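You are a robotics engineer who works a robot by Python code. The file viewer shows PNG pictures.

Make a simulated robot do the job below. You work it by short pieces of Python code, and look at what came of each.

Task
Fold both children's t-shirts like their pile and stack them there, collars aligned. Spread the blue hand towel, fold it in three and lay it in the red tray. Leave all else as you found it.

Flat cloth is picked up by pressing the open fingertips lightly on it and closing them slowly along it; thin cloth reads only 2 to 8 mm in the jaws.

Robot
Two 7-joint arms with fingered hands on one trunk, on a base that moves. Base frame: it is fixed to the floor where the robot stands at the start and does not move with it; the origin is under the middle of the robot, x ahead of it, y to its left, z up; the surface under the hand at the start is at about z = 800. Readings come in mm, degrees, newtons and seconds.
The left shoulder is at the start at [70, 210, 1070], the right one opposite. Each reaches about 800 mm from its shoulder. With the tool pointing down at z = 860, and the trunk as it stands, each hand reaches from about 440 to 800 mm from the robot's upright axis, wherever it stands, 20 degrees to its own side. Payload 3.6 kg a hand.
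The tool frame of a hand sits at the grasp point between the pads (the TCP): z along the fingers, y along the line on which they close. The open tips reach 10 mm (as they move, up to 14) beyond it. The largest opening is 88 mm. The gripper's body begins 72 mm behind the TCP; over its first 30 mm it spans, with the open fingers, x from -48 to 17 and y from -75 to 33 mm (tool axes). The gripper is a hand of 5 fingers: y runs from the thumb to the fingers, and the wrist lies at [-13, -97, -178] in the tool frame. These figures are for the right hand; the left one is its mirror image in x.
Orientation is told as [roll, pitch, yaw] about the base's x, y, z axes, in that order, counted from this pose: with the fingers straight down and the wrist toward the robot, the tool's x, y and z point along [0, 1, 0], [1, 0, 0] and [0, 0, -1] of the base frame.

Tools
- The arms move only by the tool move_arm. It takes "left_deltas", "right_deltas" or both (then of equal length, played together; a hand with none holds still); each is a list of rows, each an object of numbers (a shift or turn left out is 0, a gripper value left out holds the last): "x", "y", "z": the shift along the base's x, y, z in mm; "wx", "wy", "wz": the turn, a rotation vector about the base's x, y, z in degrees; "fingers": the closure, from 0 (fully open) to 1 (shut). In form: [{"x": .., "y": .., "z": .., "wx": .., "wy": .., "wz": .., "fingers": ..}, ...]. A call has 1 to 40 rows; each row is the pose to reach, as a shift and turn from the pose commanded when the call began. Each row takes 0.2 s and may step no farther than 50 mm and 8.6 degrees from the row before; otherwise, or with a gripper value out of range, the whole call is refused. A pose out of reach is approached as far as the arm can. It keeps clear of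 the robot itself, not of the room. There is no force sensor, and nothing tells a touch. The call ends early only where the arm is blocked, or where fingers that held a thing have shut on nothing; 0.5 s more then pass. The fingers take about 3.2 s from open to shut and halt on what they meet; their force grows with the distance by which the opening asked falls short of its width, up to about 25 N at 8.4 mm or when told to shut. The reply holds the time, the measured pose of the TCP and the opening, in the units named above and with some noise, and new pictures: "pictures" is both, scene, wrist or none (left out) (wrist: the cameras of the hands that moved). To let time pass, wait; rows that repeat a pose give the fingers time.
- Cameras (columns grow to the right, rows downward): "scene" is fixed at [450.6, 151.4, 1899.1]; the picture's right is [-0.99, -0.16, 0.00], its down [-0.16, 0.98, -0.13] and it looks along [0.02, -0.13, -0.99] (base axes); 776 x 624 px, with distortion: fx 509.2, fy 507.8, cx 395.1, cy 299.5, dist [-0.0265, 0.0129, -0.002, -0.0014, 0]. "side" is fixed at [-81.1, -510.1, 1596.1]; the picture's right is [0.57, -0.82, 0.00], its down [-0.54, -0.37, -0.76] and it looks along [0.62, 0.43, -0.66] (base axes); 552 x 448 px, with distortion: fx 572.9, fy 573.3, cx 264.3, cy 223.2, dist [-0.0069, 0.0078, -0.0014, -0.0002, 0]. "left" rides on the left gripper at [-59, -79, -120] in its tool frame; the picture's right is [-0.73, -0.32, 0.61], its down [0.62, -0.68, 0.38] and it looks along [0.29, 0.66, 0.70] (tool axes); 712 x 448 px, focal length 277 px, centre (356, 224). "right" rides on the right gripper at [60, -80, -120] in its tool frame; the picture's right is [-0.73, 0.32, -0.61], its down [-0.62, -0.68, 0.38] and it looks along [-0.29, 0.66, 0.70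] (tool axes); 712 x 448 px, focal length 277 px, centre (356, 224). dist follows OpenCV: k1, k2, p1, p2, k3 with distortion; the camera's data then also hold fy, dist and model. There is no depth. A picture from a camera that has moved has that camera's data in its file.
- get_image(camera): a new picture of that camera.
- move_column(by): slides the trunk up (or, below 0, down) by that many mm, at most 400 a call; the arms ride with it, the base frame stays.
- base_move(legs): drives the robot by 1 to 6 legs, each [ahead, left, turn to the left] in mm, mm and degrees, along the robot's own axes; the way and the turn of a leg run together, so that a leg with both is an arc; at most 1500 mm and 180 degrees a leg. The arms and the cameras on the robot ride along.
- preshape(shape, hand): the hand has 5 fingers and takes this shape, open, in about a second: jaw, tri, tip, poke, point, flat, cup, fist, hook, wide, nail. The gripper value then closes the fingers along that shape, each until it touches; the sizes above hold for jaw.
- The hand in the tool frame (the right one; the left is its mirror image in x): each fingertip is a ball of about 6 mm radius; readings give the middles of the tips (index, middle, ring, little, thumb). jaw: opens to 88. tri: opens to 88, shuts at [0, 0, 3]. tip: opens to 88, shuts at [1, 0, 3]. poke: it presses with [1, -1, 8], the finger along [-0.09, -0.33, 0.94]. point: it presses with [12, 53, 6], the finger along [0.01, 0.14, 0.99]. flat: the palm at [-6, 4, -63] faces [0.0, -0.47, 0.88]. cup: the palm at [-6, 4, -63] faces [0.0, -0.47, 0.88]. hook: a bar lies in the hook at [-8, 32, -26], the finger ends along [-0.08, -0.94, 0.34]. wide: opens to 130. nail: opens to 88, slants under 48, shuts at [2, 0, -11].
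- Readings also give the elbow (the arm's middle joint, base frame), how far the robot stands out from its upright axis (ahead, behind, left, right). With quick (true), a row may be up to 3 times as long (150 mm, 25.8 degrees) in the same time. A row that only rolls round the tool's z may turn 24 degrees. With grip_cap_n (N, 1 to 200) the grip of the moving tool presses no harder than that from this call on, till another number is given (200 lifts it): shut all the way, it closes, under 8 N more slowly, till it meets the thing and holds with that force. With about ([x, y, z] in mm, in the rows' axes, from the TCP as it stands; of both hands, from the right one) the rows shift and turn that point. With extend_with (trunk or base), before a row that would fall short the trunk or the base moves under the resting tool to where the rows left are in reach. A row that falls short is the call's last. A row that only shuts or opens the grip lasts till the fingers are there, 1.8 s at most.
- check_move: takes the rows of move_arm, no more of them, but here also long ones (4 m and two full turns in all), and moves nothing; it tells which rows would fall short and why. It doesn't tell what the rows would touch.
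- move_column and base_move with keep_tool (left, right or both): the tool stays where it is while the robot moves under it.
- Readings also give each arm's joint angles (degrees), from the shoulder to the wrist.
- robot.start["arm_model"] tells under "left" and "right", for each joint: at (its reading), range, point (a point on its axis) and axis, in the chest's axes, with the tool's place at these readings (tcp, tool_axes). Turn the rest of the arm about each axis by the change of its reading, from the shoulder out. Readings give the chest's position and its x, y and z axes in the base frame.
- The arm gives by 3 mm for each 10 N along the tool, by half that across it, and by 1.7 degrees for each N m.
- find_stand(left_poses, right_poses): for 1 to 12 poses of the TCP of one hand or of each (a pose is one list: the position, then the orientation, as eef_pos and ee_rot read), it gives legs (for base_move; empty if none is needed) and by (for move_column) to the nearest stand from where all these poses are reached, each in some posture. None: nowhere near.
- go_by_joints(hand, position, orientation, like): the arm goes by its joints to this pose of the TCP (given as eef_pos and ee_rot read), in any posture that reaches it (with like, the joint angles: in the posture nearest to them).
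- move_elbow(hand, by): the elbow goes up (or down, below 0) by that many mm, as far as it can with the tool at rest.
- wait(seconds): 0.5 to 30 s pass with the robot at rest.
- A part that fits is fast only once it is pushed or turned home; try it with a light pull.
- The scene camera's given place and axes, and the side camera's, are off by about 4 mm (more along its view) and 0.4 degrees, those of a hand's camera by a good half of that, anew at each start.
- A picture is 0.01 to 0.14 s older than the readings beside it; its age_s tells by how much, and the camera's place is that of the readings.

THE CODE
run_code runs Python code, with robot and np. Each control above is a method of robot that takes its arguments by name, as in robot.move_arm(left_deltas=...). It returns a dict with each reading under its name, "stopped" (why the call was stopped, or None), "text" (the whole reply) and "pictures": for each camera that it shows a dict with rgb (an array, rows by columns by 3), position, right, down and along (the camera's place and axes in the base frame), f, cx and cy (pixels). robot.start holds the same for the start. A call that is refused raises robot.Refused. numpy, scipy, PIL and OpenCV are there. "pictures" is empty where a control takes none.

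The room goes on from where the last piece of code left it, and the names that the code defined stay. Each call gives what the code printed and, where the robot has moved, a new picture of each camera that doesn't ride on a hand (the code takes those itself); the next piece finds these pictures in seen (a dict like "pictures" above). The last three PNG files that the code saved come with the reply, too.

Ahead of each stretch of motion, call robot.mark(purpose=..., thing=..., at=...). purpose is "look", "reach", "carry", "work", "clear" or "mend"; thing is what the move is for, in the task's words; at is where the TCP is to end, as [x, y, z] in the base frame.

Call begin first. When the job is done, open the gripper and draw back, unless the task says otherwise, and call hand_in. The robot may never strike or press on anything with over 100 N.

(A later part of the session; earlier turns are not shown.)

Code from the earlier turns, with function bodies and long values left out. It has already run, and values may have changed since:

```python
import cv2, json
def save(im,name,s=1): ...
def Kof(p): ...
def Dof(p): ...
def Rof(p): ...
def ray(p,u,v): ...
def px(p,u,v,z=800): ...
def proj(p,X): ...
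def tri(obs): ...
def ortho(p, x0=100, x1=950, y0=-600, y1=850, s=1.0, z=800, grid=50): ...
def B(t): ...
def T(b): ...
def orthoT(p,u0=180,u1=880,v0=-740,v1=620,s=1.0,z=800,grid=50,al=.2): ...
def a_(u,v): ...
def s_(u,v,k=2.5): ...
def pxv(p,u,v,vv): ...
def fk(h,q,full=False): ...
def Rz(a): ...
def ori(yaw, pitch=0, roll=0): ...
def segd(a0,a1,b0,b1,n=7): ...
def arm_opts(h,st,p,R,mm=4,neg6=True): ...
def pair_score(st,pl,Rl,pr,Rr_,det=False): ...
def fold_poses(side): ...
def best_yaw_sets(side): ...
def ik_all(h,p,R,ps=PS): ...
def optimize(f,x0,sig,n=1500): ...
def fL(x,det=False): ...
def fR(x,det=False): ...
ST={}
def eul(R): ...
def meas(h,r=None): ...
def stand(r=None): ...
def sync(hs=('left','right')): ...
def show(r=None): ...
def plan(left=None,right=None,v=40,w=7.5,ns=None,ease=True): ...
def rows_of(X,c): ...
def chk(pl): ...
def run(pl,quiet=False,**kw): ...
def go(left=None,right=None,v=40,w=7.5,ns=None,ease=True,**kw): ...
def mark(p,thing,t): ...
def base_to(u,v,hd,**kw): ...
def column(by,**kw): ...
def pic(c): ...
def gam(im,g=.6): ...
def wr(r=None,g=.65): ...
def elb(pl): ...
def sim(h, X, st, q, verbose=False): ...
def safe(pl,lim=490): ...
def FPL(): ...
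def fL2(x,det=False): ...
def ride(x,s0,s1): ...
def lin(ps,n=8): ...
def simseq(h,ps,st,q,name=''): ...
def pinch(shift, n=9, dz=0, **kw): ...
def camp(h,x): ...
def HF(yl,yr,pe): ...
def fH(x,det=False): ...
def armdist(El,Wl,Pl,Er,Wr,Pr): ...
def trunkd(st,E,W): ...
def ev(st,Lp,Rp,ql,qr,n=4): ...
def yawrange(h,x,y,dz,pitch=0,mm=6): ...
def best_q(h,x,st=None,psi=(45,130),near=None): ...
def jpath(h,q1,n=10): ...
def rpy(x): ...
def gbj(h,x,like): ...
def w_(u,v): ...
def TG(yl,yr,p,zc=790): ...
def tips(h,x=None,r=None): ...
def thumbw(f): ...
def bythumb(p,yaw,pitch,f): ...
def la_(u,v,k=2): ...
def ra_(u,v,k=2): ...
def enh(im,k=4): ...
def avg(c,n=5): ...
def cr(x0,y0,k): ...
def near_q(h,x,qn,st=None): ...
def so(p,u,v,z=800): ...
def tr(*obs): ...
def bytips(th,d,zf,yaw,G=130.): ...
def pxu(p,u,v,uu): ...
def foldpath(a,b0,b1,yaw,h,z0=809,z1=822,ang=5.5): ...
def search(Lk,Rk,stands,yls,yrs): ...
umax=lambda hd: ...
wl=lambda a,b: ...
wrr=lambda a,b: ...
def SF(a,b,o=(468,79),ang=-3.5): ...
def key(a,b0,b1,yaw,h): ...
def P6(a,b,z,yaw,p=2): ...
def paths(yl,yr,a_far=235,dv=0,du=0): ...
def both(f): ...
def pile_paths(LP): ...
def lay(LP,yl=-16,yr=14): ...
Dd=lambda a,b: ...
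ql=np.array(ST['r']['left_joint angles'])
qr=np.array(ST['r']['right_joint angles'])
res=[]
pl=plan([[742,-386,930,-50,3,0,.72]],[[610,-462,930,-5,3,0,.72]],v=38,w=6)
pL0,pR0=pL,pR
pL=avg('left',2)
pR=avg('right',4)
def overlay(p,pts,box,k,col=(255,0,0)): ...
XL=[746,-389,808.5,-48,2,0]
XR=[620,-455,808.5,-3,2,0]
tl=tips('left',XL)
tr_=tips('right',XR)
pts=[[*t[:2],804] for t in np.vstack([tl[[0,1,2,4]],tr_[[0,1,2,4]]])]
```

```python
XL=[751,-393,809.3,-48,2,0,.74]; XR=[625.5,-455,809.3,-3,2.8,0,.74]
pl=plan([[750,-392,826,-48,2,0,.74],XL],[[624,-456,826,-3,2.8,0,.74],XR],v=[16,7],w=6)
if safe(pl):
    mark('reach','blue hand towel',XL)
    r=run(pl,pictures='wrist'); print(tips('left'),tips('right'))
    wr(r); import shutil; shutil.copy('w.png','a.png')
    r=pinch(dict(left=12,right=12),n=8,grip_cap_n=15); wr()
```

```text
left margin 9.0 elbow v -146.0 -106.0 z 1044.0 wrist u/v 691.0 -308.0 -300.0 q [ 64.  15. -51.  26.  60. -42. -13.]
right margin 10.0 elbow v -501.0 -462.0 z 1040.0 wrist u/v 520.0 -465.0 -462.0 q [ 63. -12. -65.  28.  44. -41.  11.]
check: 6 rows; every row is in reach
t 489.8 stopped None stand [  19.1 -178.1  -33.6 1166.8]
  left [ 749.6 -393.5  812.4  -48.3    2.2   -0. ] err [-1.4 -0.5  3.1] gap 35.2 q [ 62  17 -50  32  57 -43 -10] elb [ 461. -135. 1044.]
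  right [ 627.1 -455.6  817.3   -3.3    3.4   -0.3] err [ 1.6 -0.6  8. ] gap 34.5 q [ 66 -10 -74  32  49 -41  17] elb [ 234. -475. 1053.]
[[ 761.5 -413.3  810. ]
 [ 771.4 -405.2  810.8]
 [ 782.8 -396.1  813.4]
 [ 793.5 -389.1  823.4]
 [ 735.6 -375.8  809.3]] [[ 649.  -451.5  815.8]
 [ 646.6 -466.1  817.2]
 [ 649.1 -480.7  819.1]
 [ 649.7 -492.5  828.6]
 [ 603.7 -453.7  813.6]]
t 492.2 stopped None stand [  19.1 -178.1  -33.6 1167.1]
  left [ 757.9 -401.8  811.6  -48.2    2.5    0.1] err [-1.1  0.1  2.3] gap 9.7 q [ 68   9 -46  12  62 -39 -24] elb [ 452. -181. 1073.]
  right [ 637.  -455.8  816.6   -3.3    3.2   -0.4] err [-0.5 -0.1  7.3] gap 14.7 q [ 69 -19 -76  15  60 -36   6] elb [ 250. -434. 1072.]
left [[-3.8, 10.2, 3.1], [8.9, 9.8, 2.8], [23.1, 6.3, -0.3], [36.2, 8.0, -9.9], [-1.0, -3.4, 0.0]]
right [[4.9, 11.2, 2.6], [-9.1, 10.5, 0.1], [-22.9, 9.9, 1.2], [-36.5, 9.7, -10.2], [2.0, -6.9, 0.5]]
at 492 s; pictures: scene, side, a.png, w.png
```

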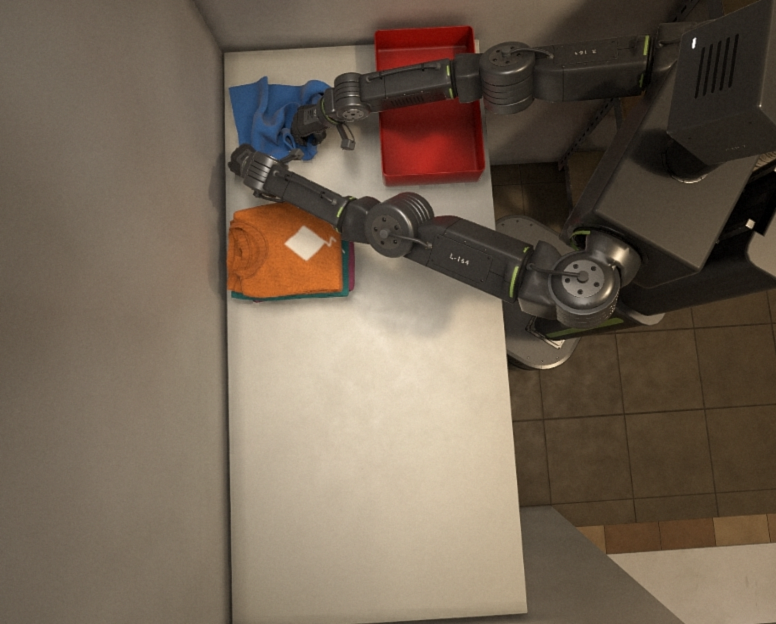

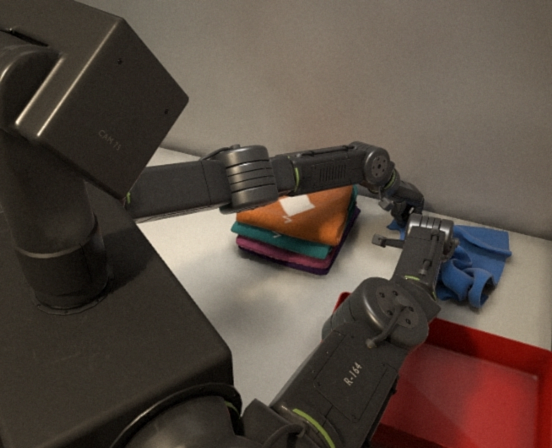

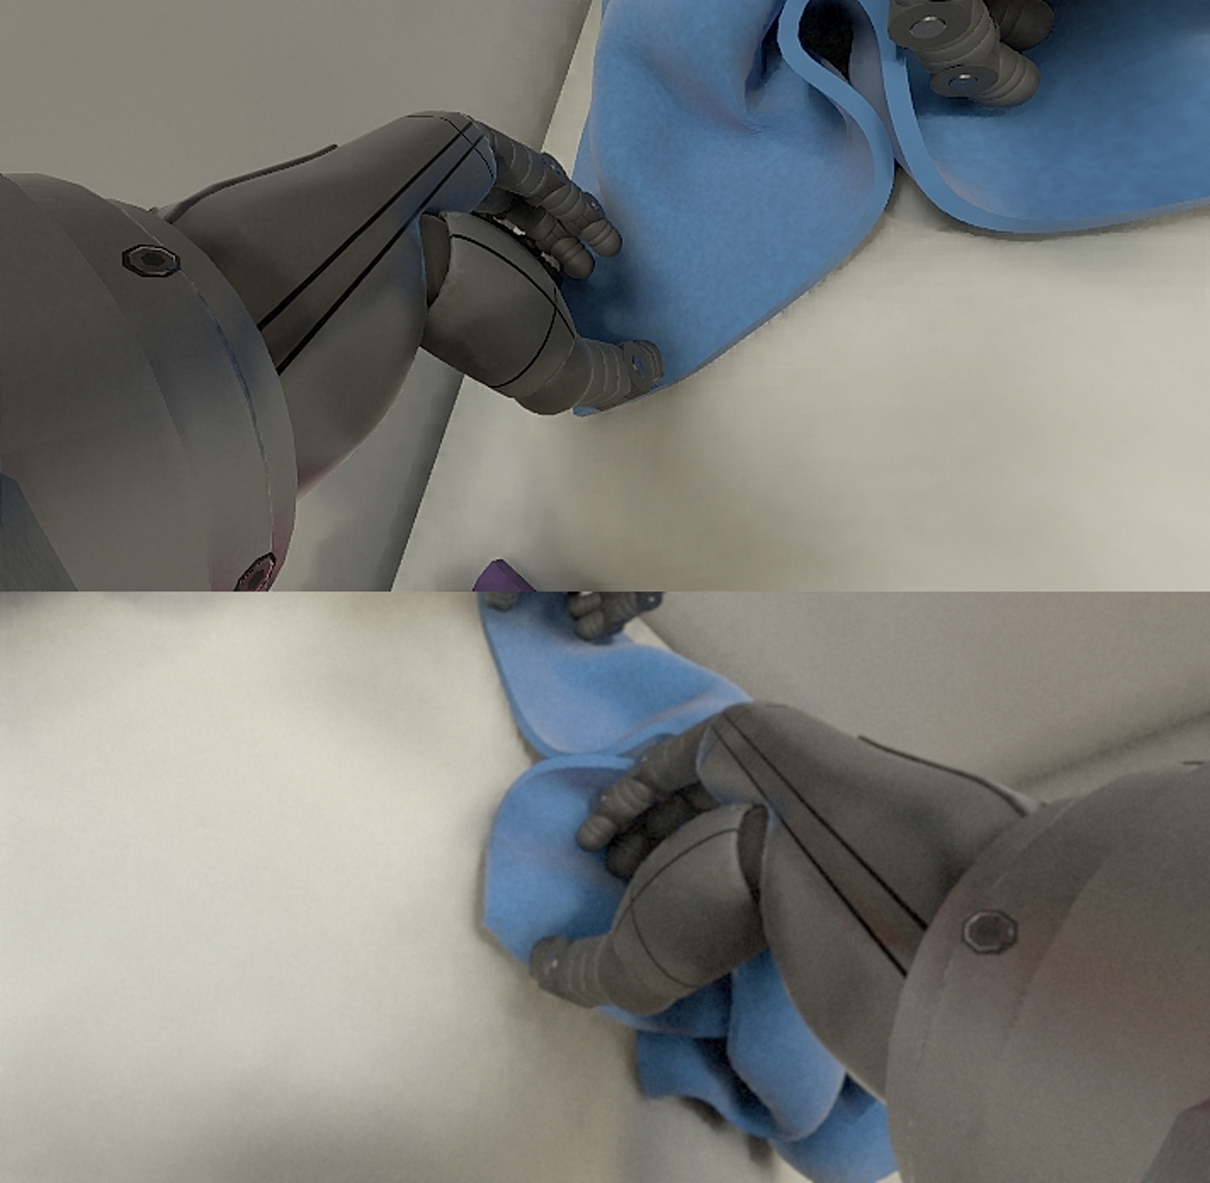

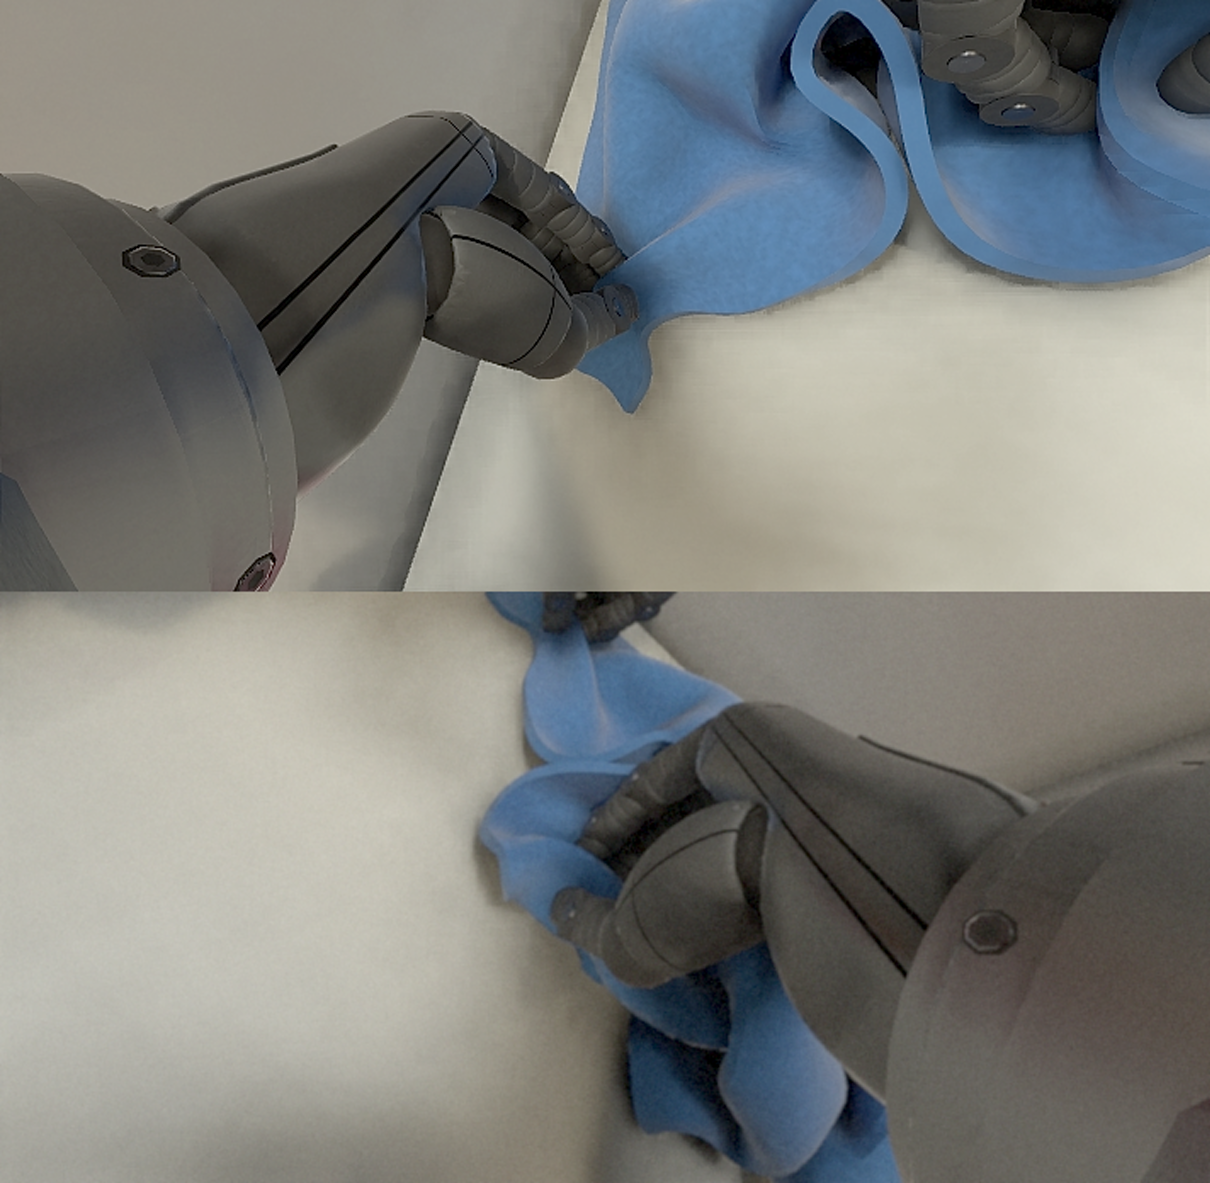

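```python
Lp=[[752,-398,850,-48,3,0,1],[715,-385,960,-48,12,0,1],[680,-360,1080,-48,28,0,1]]
Rp=[[630,-458,853,-3,4,0,1],[570,-490,960,2,14,0,1],[510,-520,1080,8,36,0,1]]
pl=plan(Lp,Rp,v=[14,28,32],w=6)
if safe(pl):
    mark('work','blue hand towel',Lp[-1])
    r=run(pl,pictures='wrist')
    pS=avg('scene',3); pD=avg('side',3); wr()
    save(gam(pD['rgb'][40:340,240:552]),'b.png',3.5); save(gam(pS['rgb'][0:260,180:450]),'a.png',4)
```

```text
left model: out of reach
right model: out of reach
check: 13 rows; every row is in reach
at 492 s; pictures: scene, side
```

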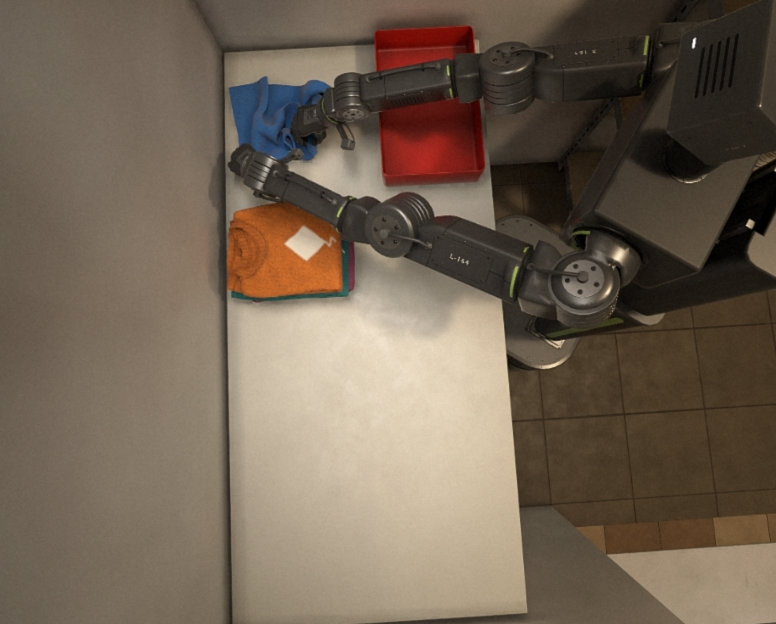

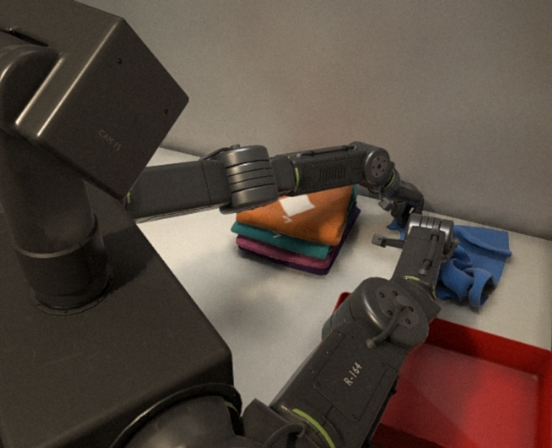

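```python
Lp=[[752,-398,850,-48,3,0,1],[735,-390,920,-48,8,0,1],[715,-385,1000,-48,18,0,1]]
Rp=[[630,-458,853,-3,4,0,1],[598,-480,920,2,9,0,1],[570,-510,1000,6,22,0,1]]
pl=plan(Lp,Rp,v=[14,26,30],w=6)
for h in pl:
    s=sim(h,pl[h][2:],stand(),ST['r'][h+'_joint angles']); print(h,s[0].min(),s[1][:,1].min(),s[1][:,1].max(),s[2].round())
if chk(pl):
    mark('work','blue hand towel',[715,-385,1200])
    r=run(pl,pictures='wrist')
    if min(r['left_finger_gap'],r['right_finger_gap'])>3: column(200)
    pS=avg('scene',3); pD=avg('side',3); wr()
    save(gam(pD['rgb'][0:340,240:552]),'b.png',3); save(gam(pS['rgb'][0:260,150:450]),'a.png',4)
```

```text
left 11.021048531946203 -142.47306954055153 -30.96453055478932 [ 59.  36. -43.  82.  45. -57.  17.]
right 11.957915994844702 -628.1579480470025 -475.9123228077309 [ 73.  24. -72.  85.  52. -43.  25.]
check: 11 rows; every row is in reach
t 495.0 stopped None stand [  19.1 -178.1  -33.6 1167.5]
  left [ 714.2 -385.  1000.   -48.3   18.     0.2] err [-0.8  0.   0. ] gap 6.2 q [ 59  38 -45  84  45 -57  19] elb [ 481.  -24. 1055.]
  right [ 565.7 -509.1  999.1    5.9   21.8   -0. ] err [-4.3  0.9 -0.9] gap 5.9 q [ 75  25 -75  87  51 -43  30] elb [ 135. -635. 1100.]
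t 498.6 stopped None stand [  19.1 -178.1  -33.6 1368.1]
  left [ 714.5 -384.9 1198.5  -48.3   17.9    0.1] err [0. 0. 0.] gap 6.2 q [ 59  38 -45  84  45 -57  19] elb [ 481.  -24. 1255.]
  right [ 565.7 -509.9 1198.     5.8   21.8   -0. ] err [0. 0. 0.] gap 5.7 q [ 75  26 -75  87  51 -43  29] elb [ 134. -635. 1299.]
at 501 s; pictures: scene, side, w.png, b.png, a.png
```

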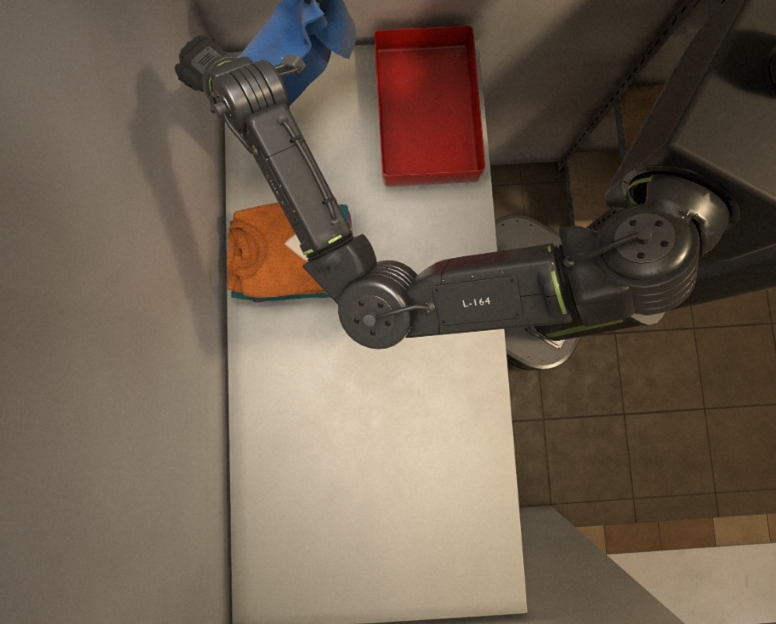

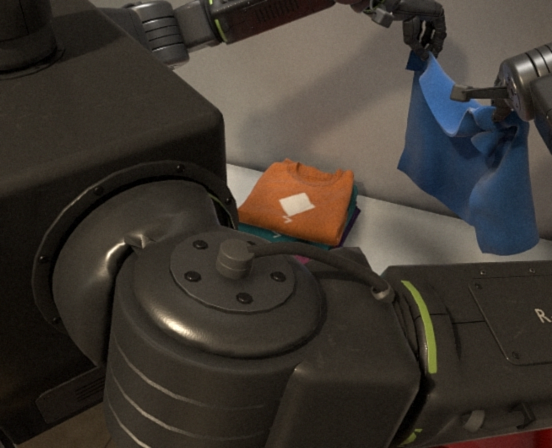

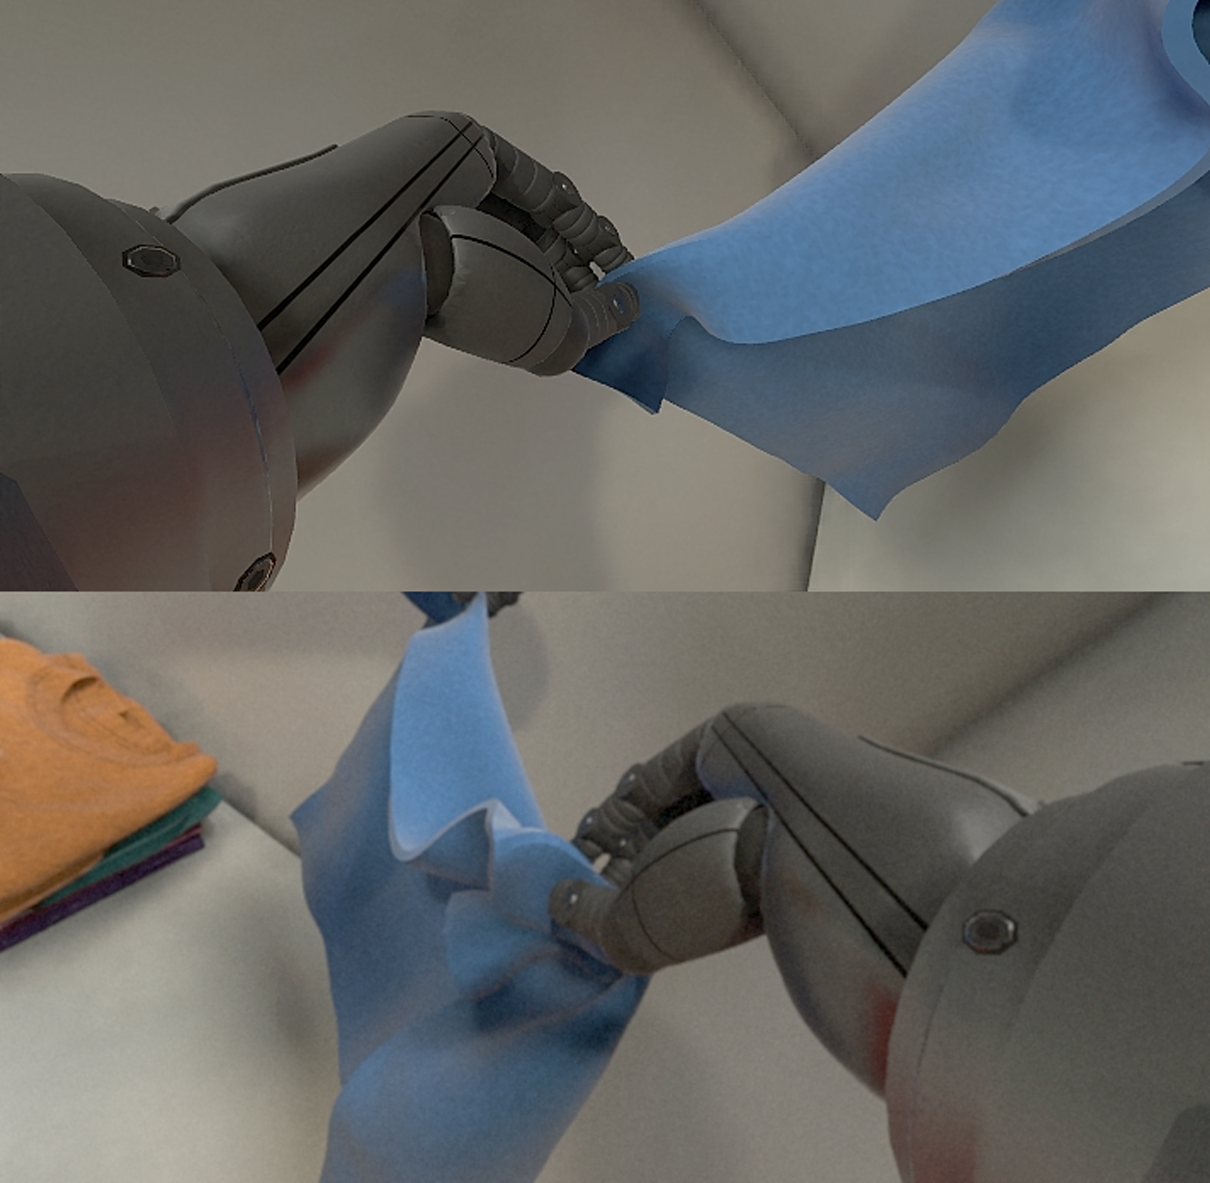

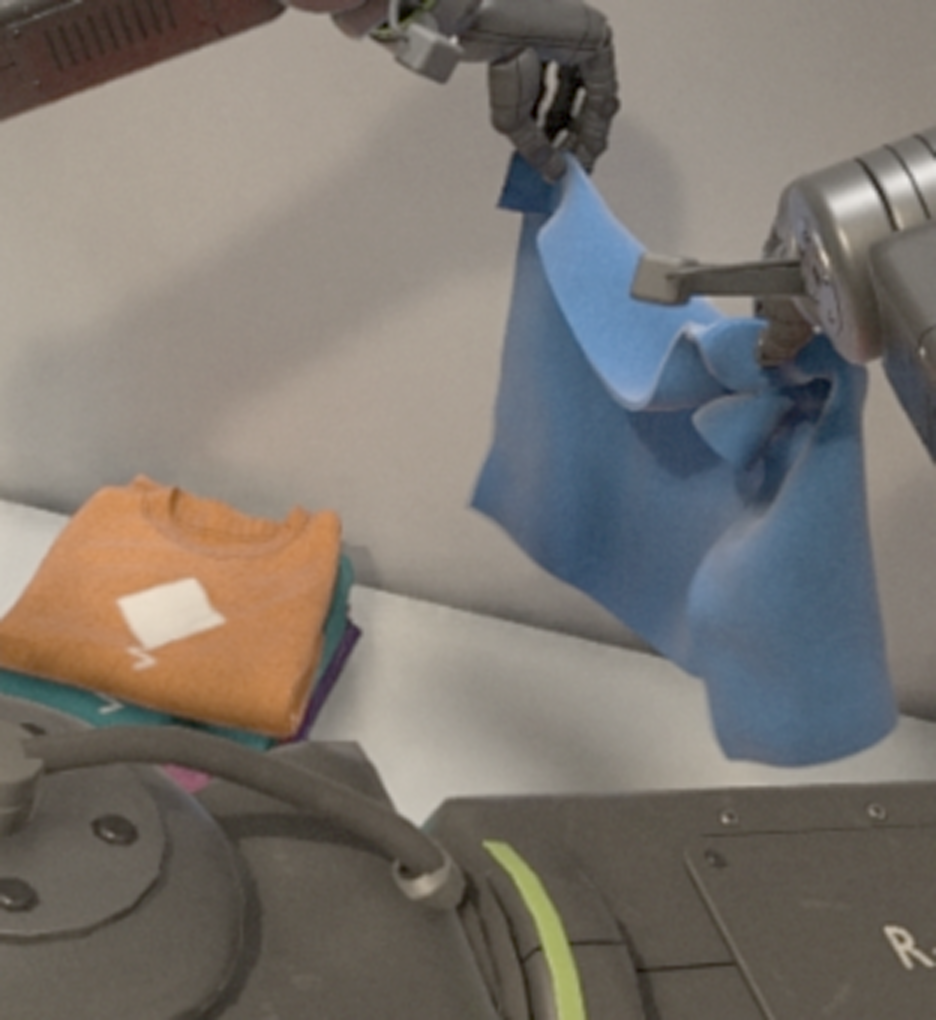

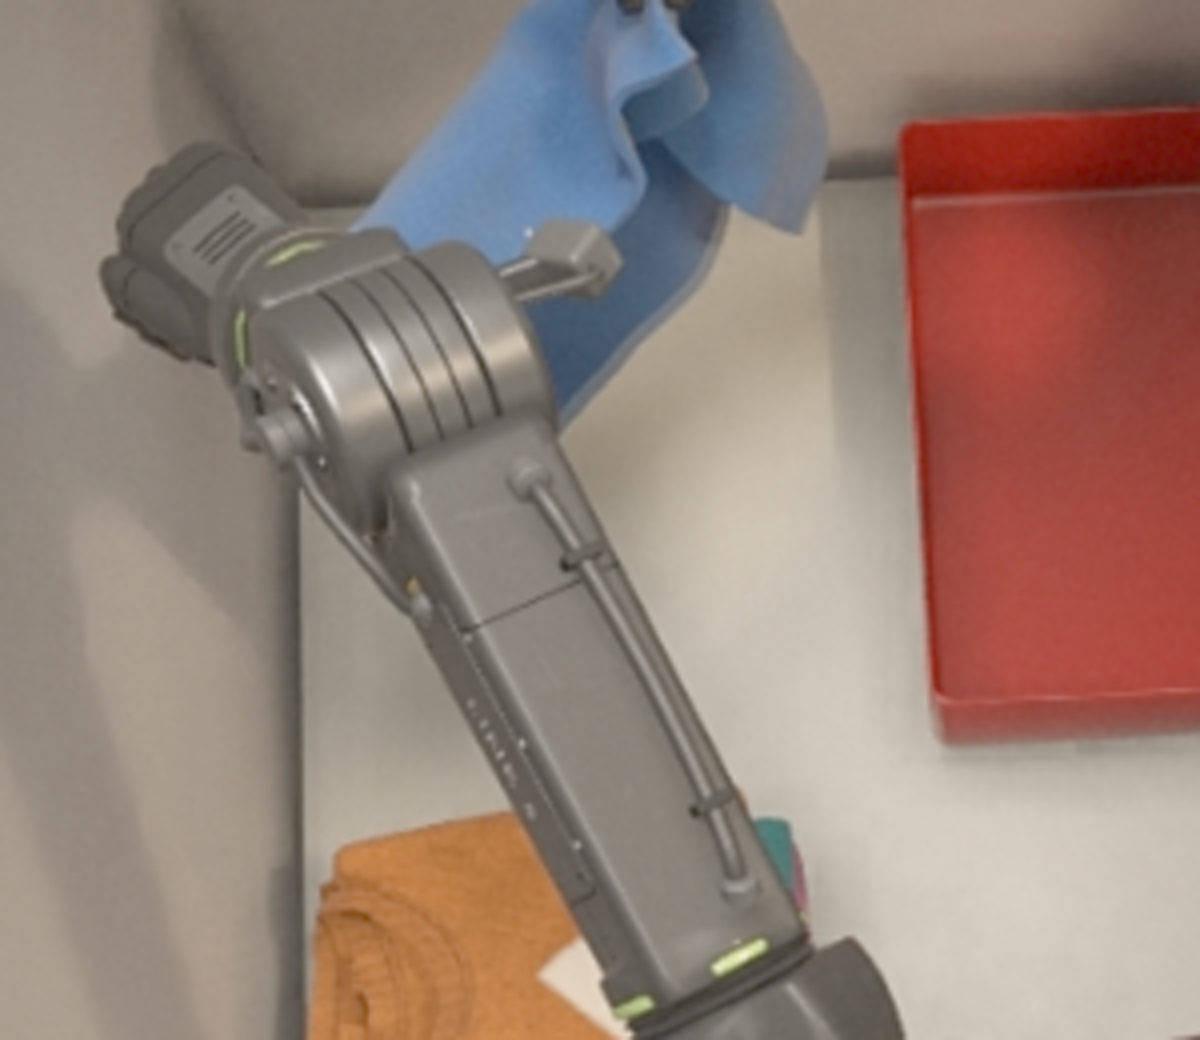

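```python
pL=avg('left',2);pR=avg('right',4); pD=avg('side',8)
Dd=lambda a,b:(pD,240+a/3,b/3); Sd=lambda a,b:(pS,150+a/4,b/4)
print('B',tr((pL,*wl(878,518)),(pR,*wrr(291,818)),Dd(472,503)))
print('A tip',tr((pL,*wl(657,412)),Dd(499,206)))
print('D',tr(Sd(800,235),Dd(725,755)))
print('petal',tr(Sd(700,95),Dd(695,420)),tr((pR,*wrr(445,915)),Dd(695,420)))
save(gam(pL['rgb']),'a.png',1.7); save(gam(pR['rgb'][100:448,150:450]),'c.png',3); save(enh(pD['rgb'][60:270,420:552],5),'b.png')
```

```text
B (array([ 719.7, -374.7,  971.7]), [1.4, 3.1, 2.3])
A tip (array([ 708.2, -361.9, 1172.6]), [1.7, 1.7])
D (array([ 528.8, -547.3,  986.1]), [0.9, 0.9])
petal (array([ 554. , -491.5, 1160.8]), [2.1, 2.1]) (array([ 568.8, -486.3, 1148.8]), [4.1, 4.1])
at 501 s; pictures: a.png, c.png, b.png
```

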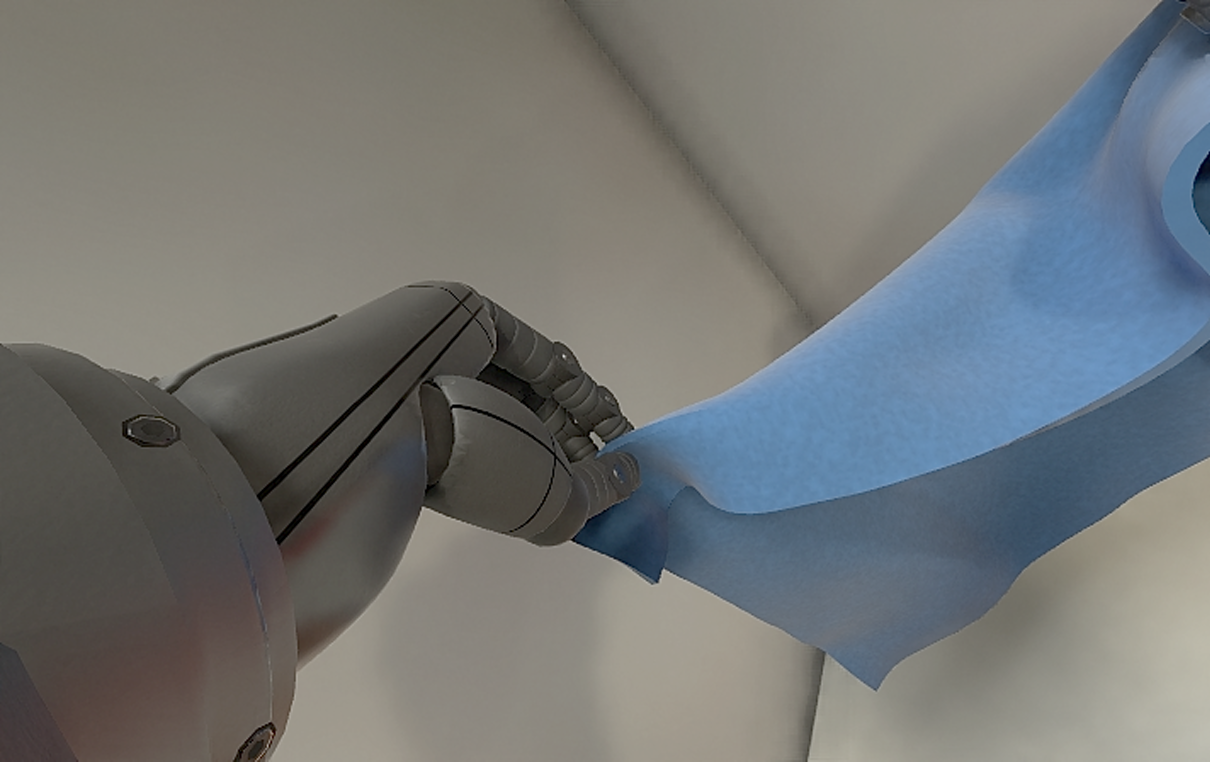

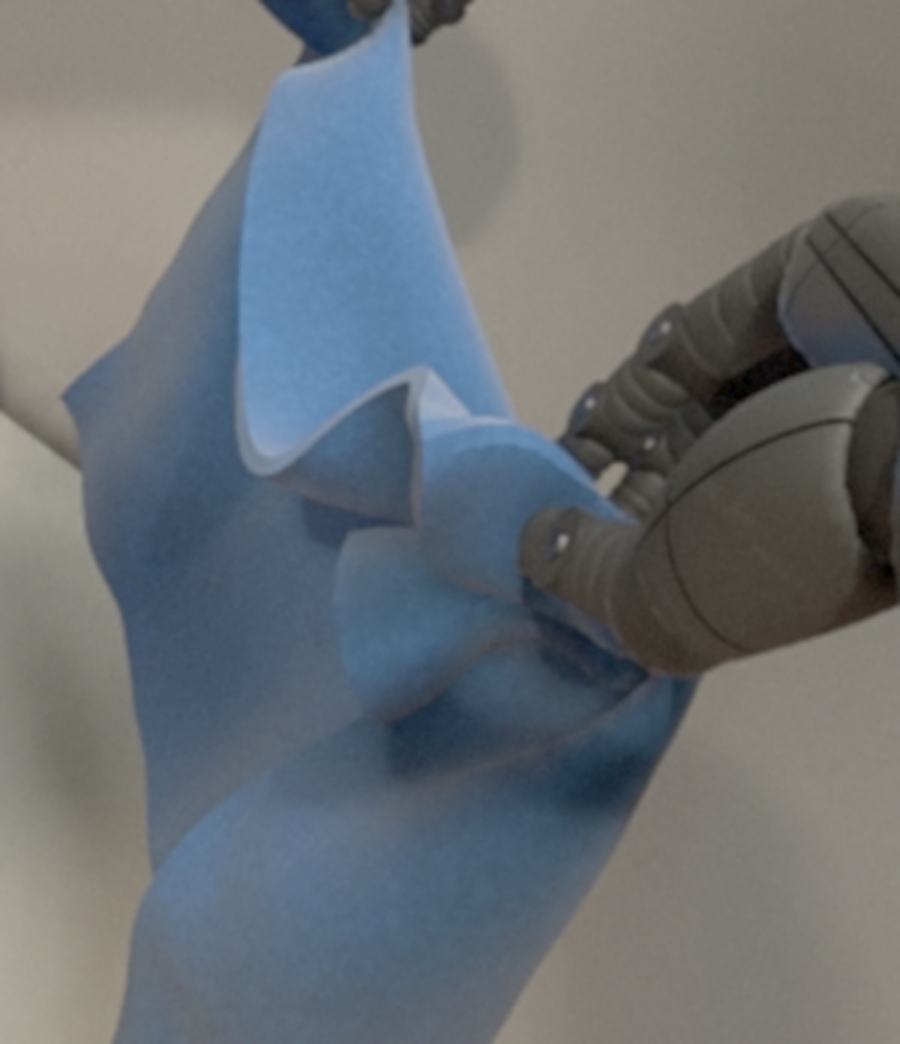

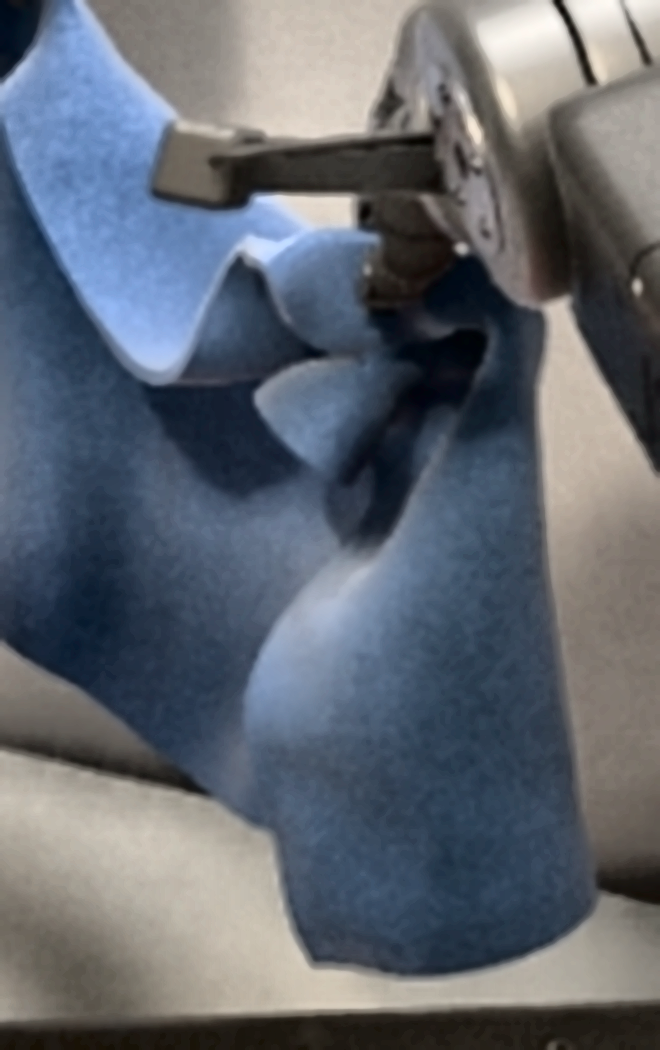

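```python
ql=np.array(ST['r']['left_joint angles']); qr=np.array(ST['r']['right_joint angles'])
def laypath(th,Af,D=250,yl=0,yr=0,S=None):
    e=np.array([np.cos(np.radians(th)),np.sin(np.radians(th))]); m=np.array([np.cos(np.radians(th-90)),np.sin(np.radians(th-90))])
    S=S or [(-275,1100,20),(-265,1035,16),(-130,915,6),(-35,830,2),(0,816,2)]
    return [[*(np.array(Af)+m*s),z,th+92+yl,p,0,1] for s,z,p in S],[[*(np.array(Af)+m*s+e*D),z,th+180+yr,p,0,1] for s,z,p in S]
res=[]
for th in (-170,-160,-150):
  for hd in (-35,-20,-5):
    for u0 in (-120,-60,0):
      for v0 in (60,130):
        st=np.array([u0,v0,hd,1240.]); Lp,Rp=laypath(th,(660,235),yr=40)
        e=ev(st,Lp,Rp,ql,qr,n=2)
        if e: res.append((round(e[0],1),th,st,e[1],e[2].round(),e[3].round()))
for x in sorted(res,key=lambda x:-x[0])[:14]: print(*x)
```

```text
14.4 -160 [   0.   60.  -20. 1240.] {'ml': 14, 'mr': 18, 'wall': 138, 'arm': 191, 'trunk': 117, 'low': 152} [ 35.  41. -24.  51.  84. -63. -71.] [ 49.  -5. -89.  74.  49. -44.   1.]
14.2 -170 [   0.  130.  -20. 1240.] {'ml': 14, 'mr': 24, 'wall': 113, 'arm': 175, 'trunk': 106, 'low': 130} [ 41.  33. -27.  46.  81. -67. -75.] [ 44.   1. -85.  84.  34. -50.  15.]
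9.7 -170 [   0.   60.  -20. 1240.] {'ml': 9, 'mr': 12, 'wall': 151, 'arm': 154, 'trunk': 107, 'low': 153} [ 43.  41. -35.  40.  94. -67. -84.] [ 49. -11. -94.  73.  34. -47.  25.]
8.4 -170 [   0.  130.  -35. 1240.] {'ml': 13, 'mr': 8, 'wall': 83, 'arm': 194, 'trunk': 91, 'low': 145} [ 15.  53. -14.  63.  93. -61. -71.] [ 45. -15. -91.  70.  44. -46.   3.]
7.4 -160 [   0.  130.  -35. 1240.] {'ml': 18, 'mr': 7, 'wall': 71, 'arm': 218, 'trunk': 102, 'low': 148} [  9.  53.  -9.  69.  87. -54. -58.] [ 46. -11. -86.  67.  60. -48. -22.]
0.7 -160 [   0.   60.  -35. 1240.] {'ml': 14, 'mr': 0, 'wall': 132, 'arm': 192, 'trunk': 82, 'low': 160} [  4.  51.   6.  63.  87. -63. -69.] [ 46. -22. -91.  57.  58. -44. -17.]
-2.8 -170 [ -60.  130.  -35. 1240.] {'ml': 9, 'mr': -2, 'wall': 167, 'arm': 142, 'trunk': 83, 'low': 172} [ 41.  43. -16.  27.  85. -69. -88.] [ 48. -26. -88.  46.  57. -41. -15.]
-4.2 -170 [   0.   60.  -35. 1240.] {'ml': 12, 'mr': -4, 'wall': 137, 'arm': 164, 'trunk': 72, 'low': 167} [ 11.  55.  -5.  56.  96. -66. -81.] [  47.  -27. -100.   57.   45.  -41.   10.]
at 501 s; pictures: none, as the robot has not moved
```

```python
res=[]
for th in (-180,-174):
  for hd in (-28,-20,-12):
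    for u0 in (-30,0,25):
      for v0 in (110,150,190):
       for yl in (0,20):
        st=np.array([u0,v0,hd,1240.]); Lp,Rp=laypath(th,(660,245),yr=50,yl=yl)
        e=ev(st,Lp,Rp,ql,qr,n=2)
        if e: res.append((round(e[0],1),th,yl,st,e[1],e[2].round(),e[3].round()))
for x in sorted(res,key=lambda x:-x[0])[:16]: print(*x)
```

```text
21.5 -174 20 [   0.  110.  -12. 1240.] {'ml': 21, 'mr': 24, 'wall': 111, 'arm': 149, 'trunk': 108, 'low': 130} [ 44.  29. -33.  47.  76. -58. -61.] [ 44.   2. -84.  84.  34. -50.  16.]
20.7 -174 20 [   0.  150.  -12. 1240.] {'ml': 20, 'mr': 24, 'wall': 87, 'arm': 160, 'trunk': 101, 'low': 112} [ 45.  26. -37.  48.  74. -56. -56.] [ 38.   8. -76.  89.  34. -53.   7.]
20.1 -174 20 [   0.  150.  -20. 1240.] {'ml': 25, 'mr': 22, 'wall': 60, 'arm': 173, 'trunk': 92, 'low': 119} [ 37.  40. -37.  60.  81. -52. -50.] [ 40.  -0. -80.  82.  38. -52.   2.]
19.8 -174 20 [ -30.  150.  -20. 1240.] {'ml': 20, 'mr': 19, 'wall': 101, 'arm': 155, 'trunk': 108, 'low': 140} [ 42.  32. -29.  45.  76. -56. -59.] [ 46.  -3. -83.  74.  45. -47.  -0.]
19.4 -174 20 [  25.  150.  -12. 1240.] {'ml': 26, 'mr': 21, 'wall': 58, 'arm': 171, 'trunk': 108, 'low': 122} [ 40.  31. -40.  59.  75. -54. -49.] [ 41.  11. -83.  95.  32. -52.  17.]
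19.0 -180 20 [   0.  150.  -20. 1240.] {'ml': 22, 'mr': 19, 'wall': 74, 'arm': 150, 'trunk': 101, 'low': 133} [ 37.  37. -32.  55.  80. -58. -60.] [ 44.  -4. -88.  80.  33. -50.  19.]
19.0 -174 20 [  25.  110.  -12. 1240.] {'ml': 23, 'mr': 18, 'wall': 81, 'arm': 161, 'trunk': 106, 'low': 126} [ 38.  34. -36.  59.  77. -56. -54.] [ 43.   4. -86.  89.  30. -52.  20.]
18.9 -174 20 [  25.  110.  -20. 1240.] {'ml': 22, 'mr': 18, 'wall': 59, 'arm': 175, 'trunk': 99, 'low': 131} [ 30.  47. -35.  68.  84. -50. -50.] [ 44.  -4. -90.  82.  35. -50.  15.]
17.7 -180 20 [   0.  190.  -12. 1240.] {'ml': 17, 'mr': 18, 'wall': 83, 'arm': 148, 'trunk': 124, 'low': 137} [ 48.  19. -35.  41.  72. -58. -63.] [ 46.  11. -86.  93.  31. -50.  25.]
17.6 -180 20 [   0.  190.  -20. 1240.] {'ml': 24, 'mr': 24, 'wall': 52, 'arm': 161, 'trunk': 93, 'low': 115} [ 40.  34. -36.  55.  78. -55. -55.] [ 40.   2. -80.  86.  33. -53.  11.]
16.7 -174 20 [ -30.  190.  -28. 1240.] {'ml': 26, 'mr': 16, 'wall': 50, 'arm': 180, 'trunk': 118, 'low': 156} [ 37.  45. -39.  57.  85. -48. -49.] [ 50.  -6. -88.  70.  55. -44.  -8.]
16.5 -174 20 [   0.  110.  -20. 1240.] {'ml': 23, 'mr': 16, 'wall': 78, 'arm': 168, 'trunk': 113, 'low': 150} [ 37.  45. -40.  58.  88. -51. -55.] [ 49.  -6. -92.  76.  41. -46.  13.]
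16.3 -180 20 [ -30.  190.  -20. 1240.] {'ml': 16, 'mr': 22, 'wall': 91, 'arm': 146, 'trunk': 108, 'low': 135} [ 48.  27. -34.  38.  79. -57. -65.] [ 45.  -1. -83.  78.  39. -48.   9.]
16.0 -180 20 [ -30.  150.  -20. 1240.] {'ml': 16, 'mr': 15, 'wall': 112, 'arm': 131, 'trunk': 115, 'low': 153} [ 46.  31. -31.  38.  80. -60. -69.] [ 49.  -7. -90.  72.  39. -45.  17.]
15.4 -174 0 [  25.  190.  -20. 1240.] {'ml': 15, 'mr': 23, 'wall': 51, 'arm': 192, 'trunk': 97, 'low': 110} [ 40.  34. -36.  55.  83. -63. -69.] [ 38.   8. -79.  93.  37. -54.   2.]
15.3 -180 20 [   0.  150.  -12. 1240.] {'ml': 18, 'mr': 15, 'wall': 103, 'arm': 135, 'trunk': 122, 'low': 141} [ 46.  23. -31.  41.  73. -61. -66.] [ 47.   5. -89.  87.  30. -50.  29.]
at 501 s; pictures: none, as the robot has not moved
```

```python
mark('carry','blue hand towel',[660,-20,1200])
r=base_to(0,150,-20)
Lp=[[660,-10,1200,-68,22,0,1]]; Rp=[[415,-10,1200,60,22,0,1]]
pl=plan(Lp,Rp,v=25,w=6)
if safe(pl):
    r=run(pl,pictures='wrist')
pS=avg('scene',3); pD=avg('side',6); wr()
save(gam(pD['rgb']),'b.png',2); save(gam(pS['rgb'][100:450,150:560]),'a.png',2.5)
```

```text
t 503.8 stopped None stand [   1.3  144.7  -21.  1367.6]
  left [ 726.1   89.4 1198.7  -35.7   17.8    0.2] err [0. 0. 0.] gap 6.2 q [ 59  38 -45  84  46 -57  19] elb [ 418.  393. 1255.]
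  right [ 608.8  -65.1 1197.7   18.4   21.8    0.2] err [0. 0. 0.] gap 5.7 q [ 75  26 -75  87  51 -43  29] elb [ 214. -278. 1300.]
left margin 24.0 elbow v 350.0 383.0 z 1250.0 wrist u/v 613.0 140.0 183.0 q [ 62.  30. -47.  76.  75. -51. -19.]
right margin 29.0 elbow v -341.0 -283.0 z 1298.0 wrist u/v 457.0 -152.0 -130.0 q [ 71.  46. -74. 115.  97. -41. -22.]
check: 10 rows; every row is in reach
t 507.4 stopped None stand [   1.2  145.1  -21.  1368.2]
  left [ 657.8   -6.5 1200.8  -68.1   22.1   -0.1] err [-2.2  3.5  0.8] gap 5.5 q [ 60  31 -46  80  73 -52 -17] elb [ 422.  356. 1248.]
  right [ 414.9   -7.1 1201.3   60.    22.    -0.1] err [-0.1  2.9  1.3] gap 5.7 q [ 71  46 -75 117  95 -40 -18] elb [ 129. -345. 1300.]
at 513 s; pictures: scene, side, w.png, b.png, a.png
```

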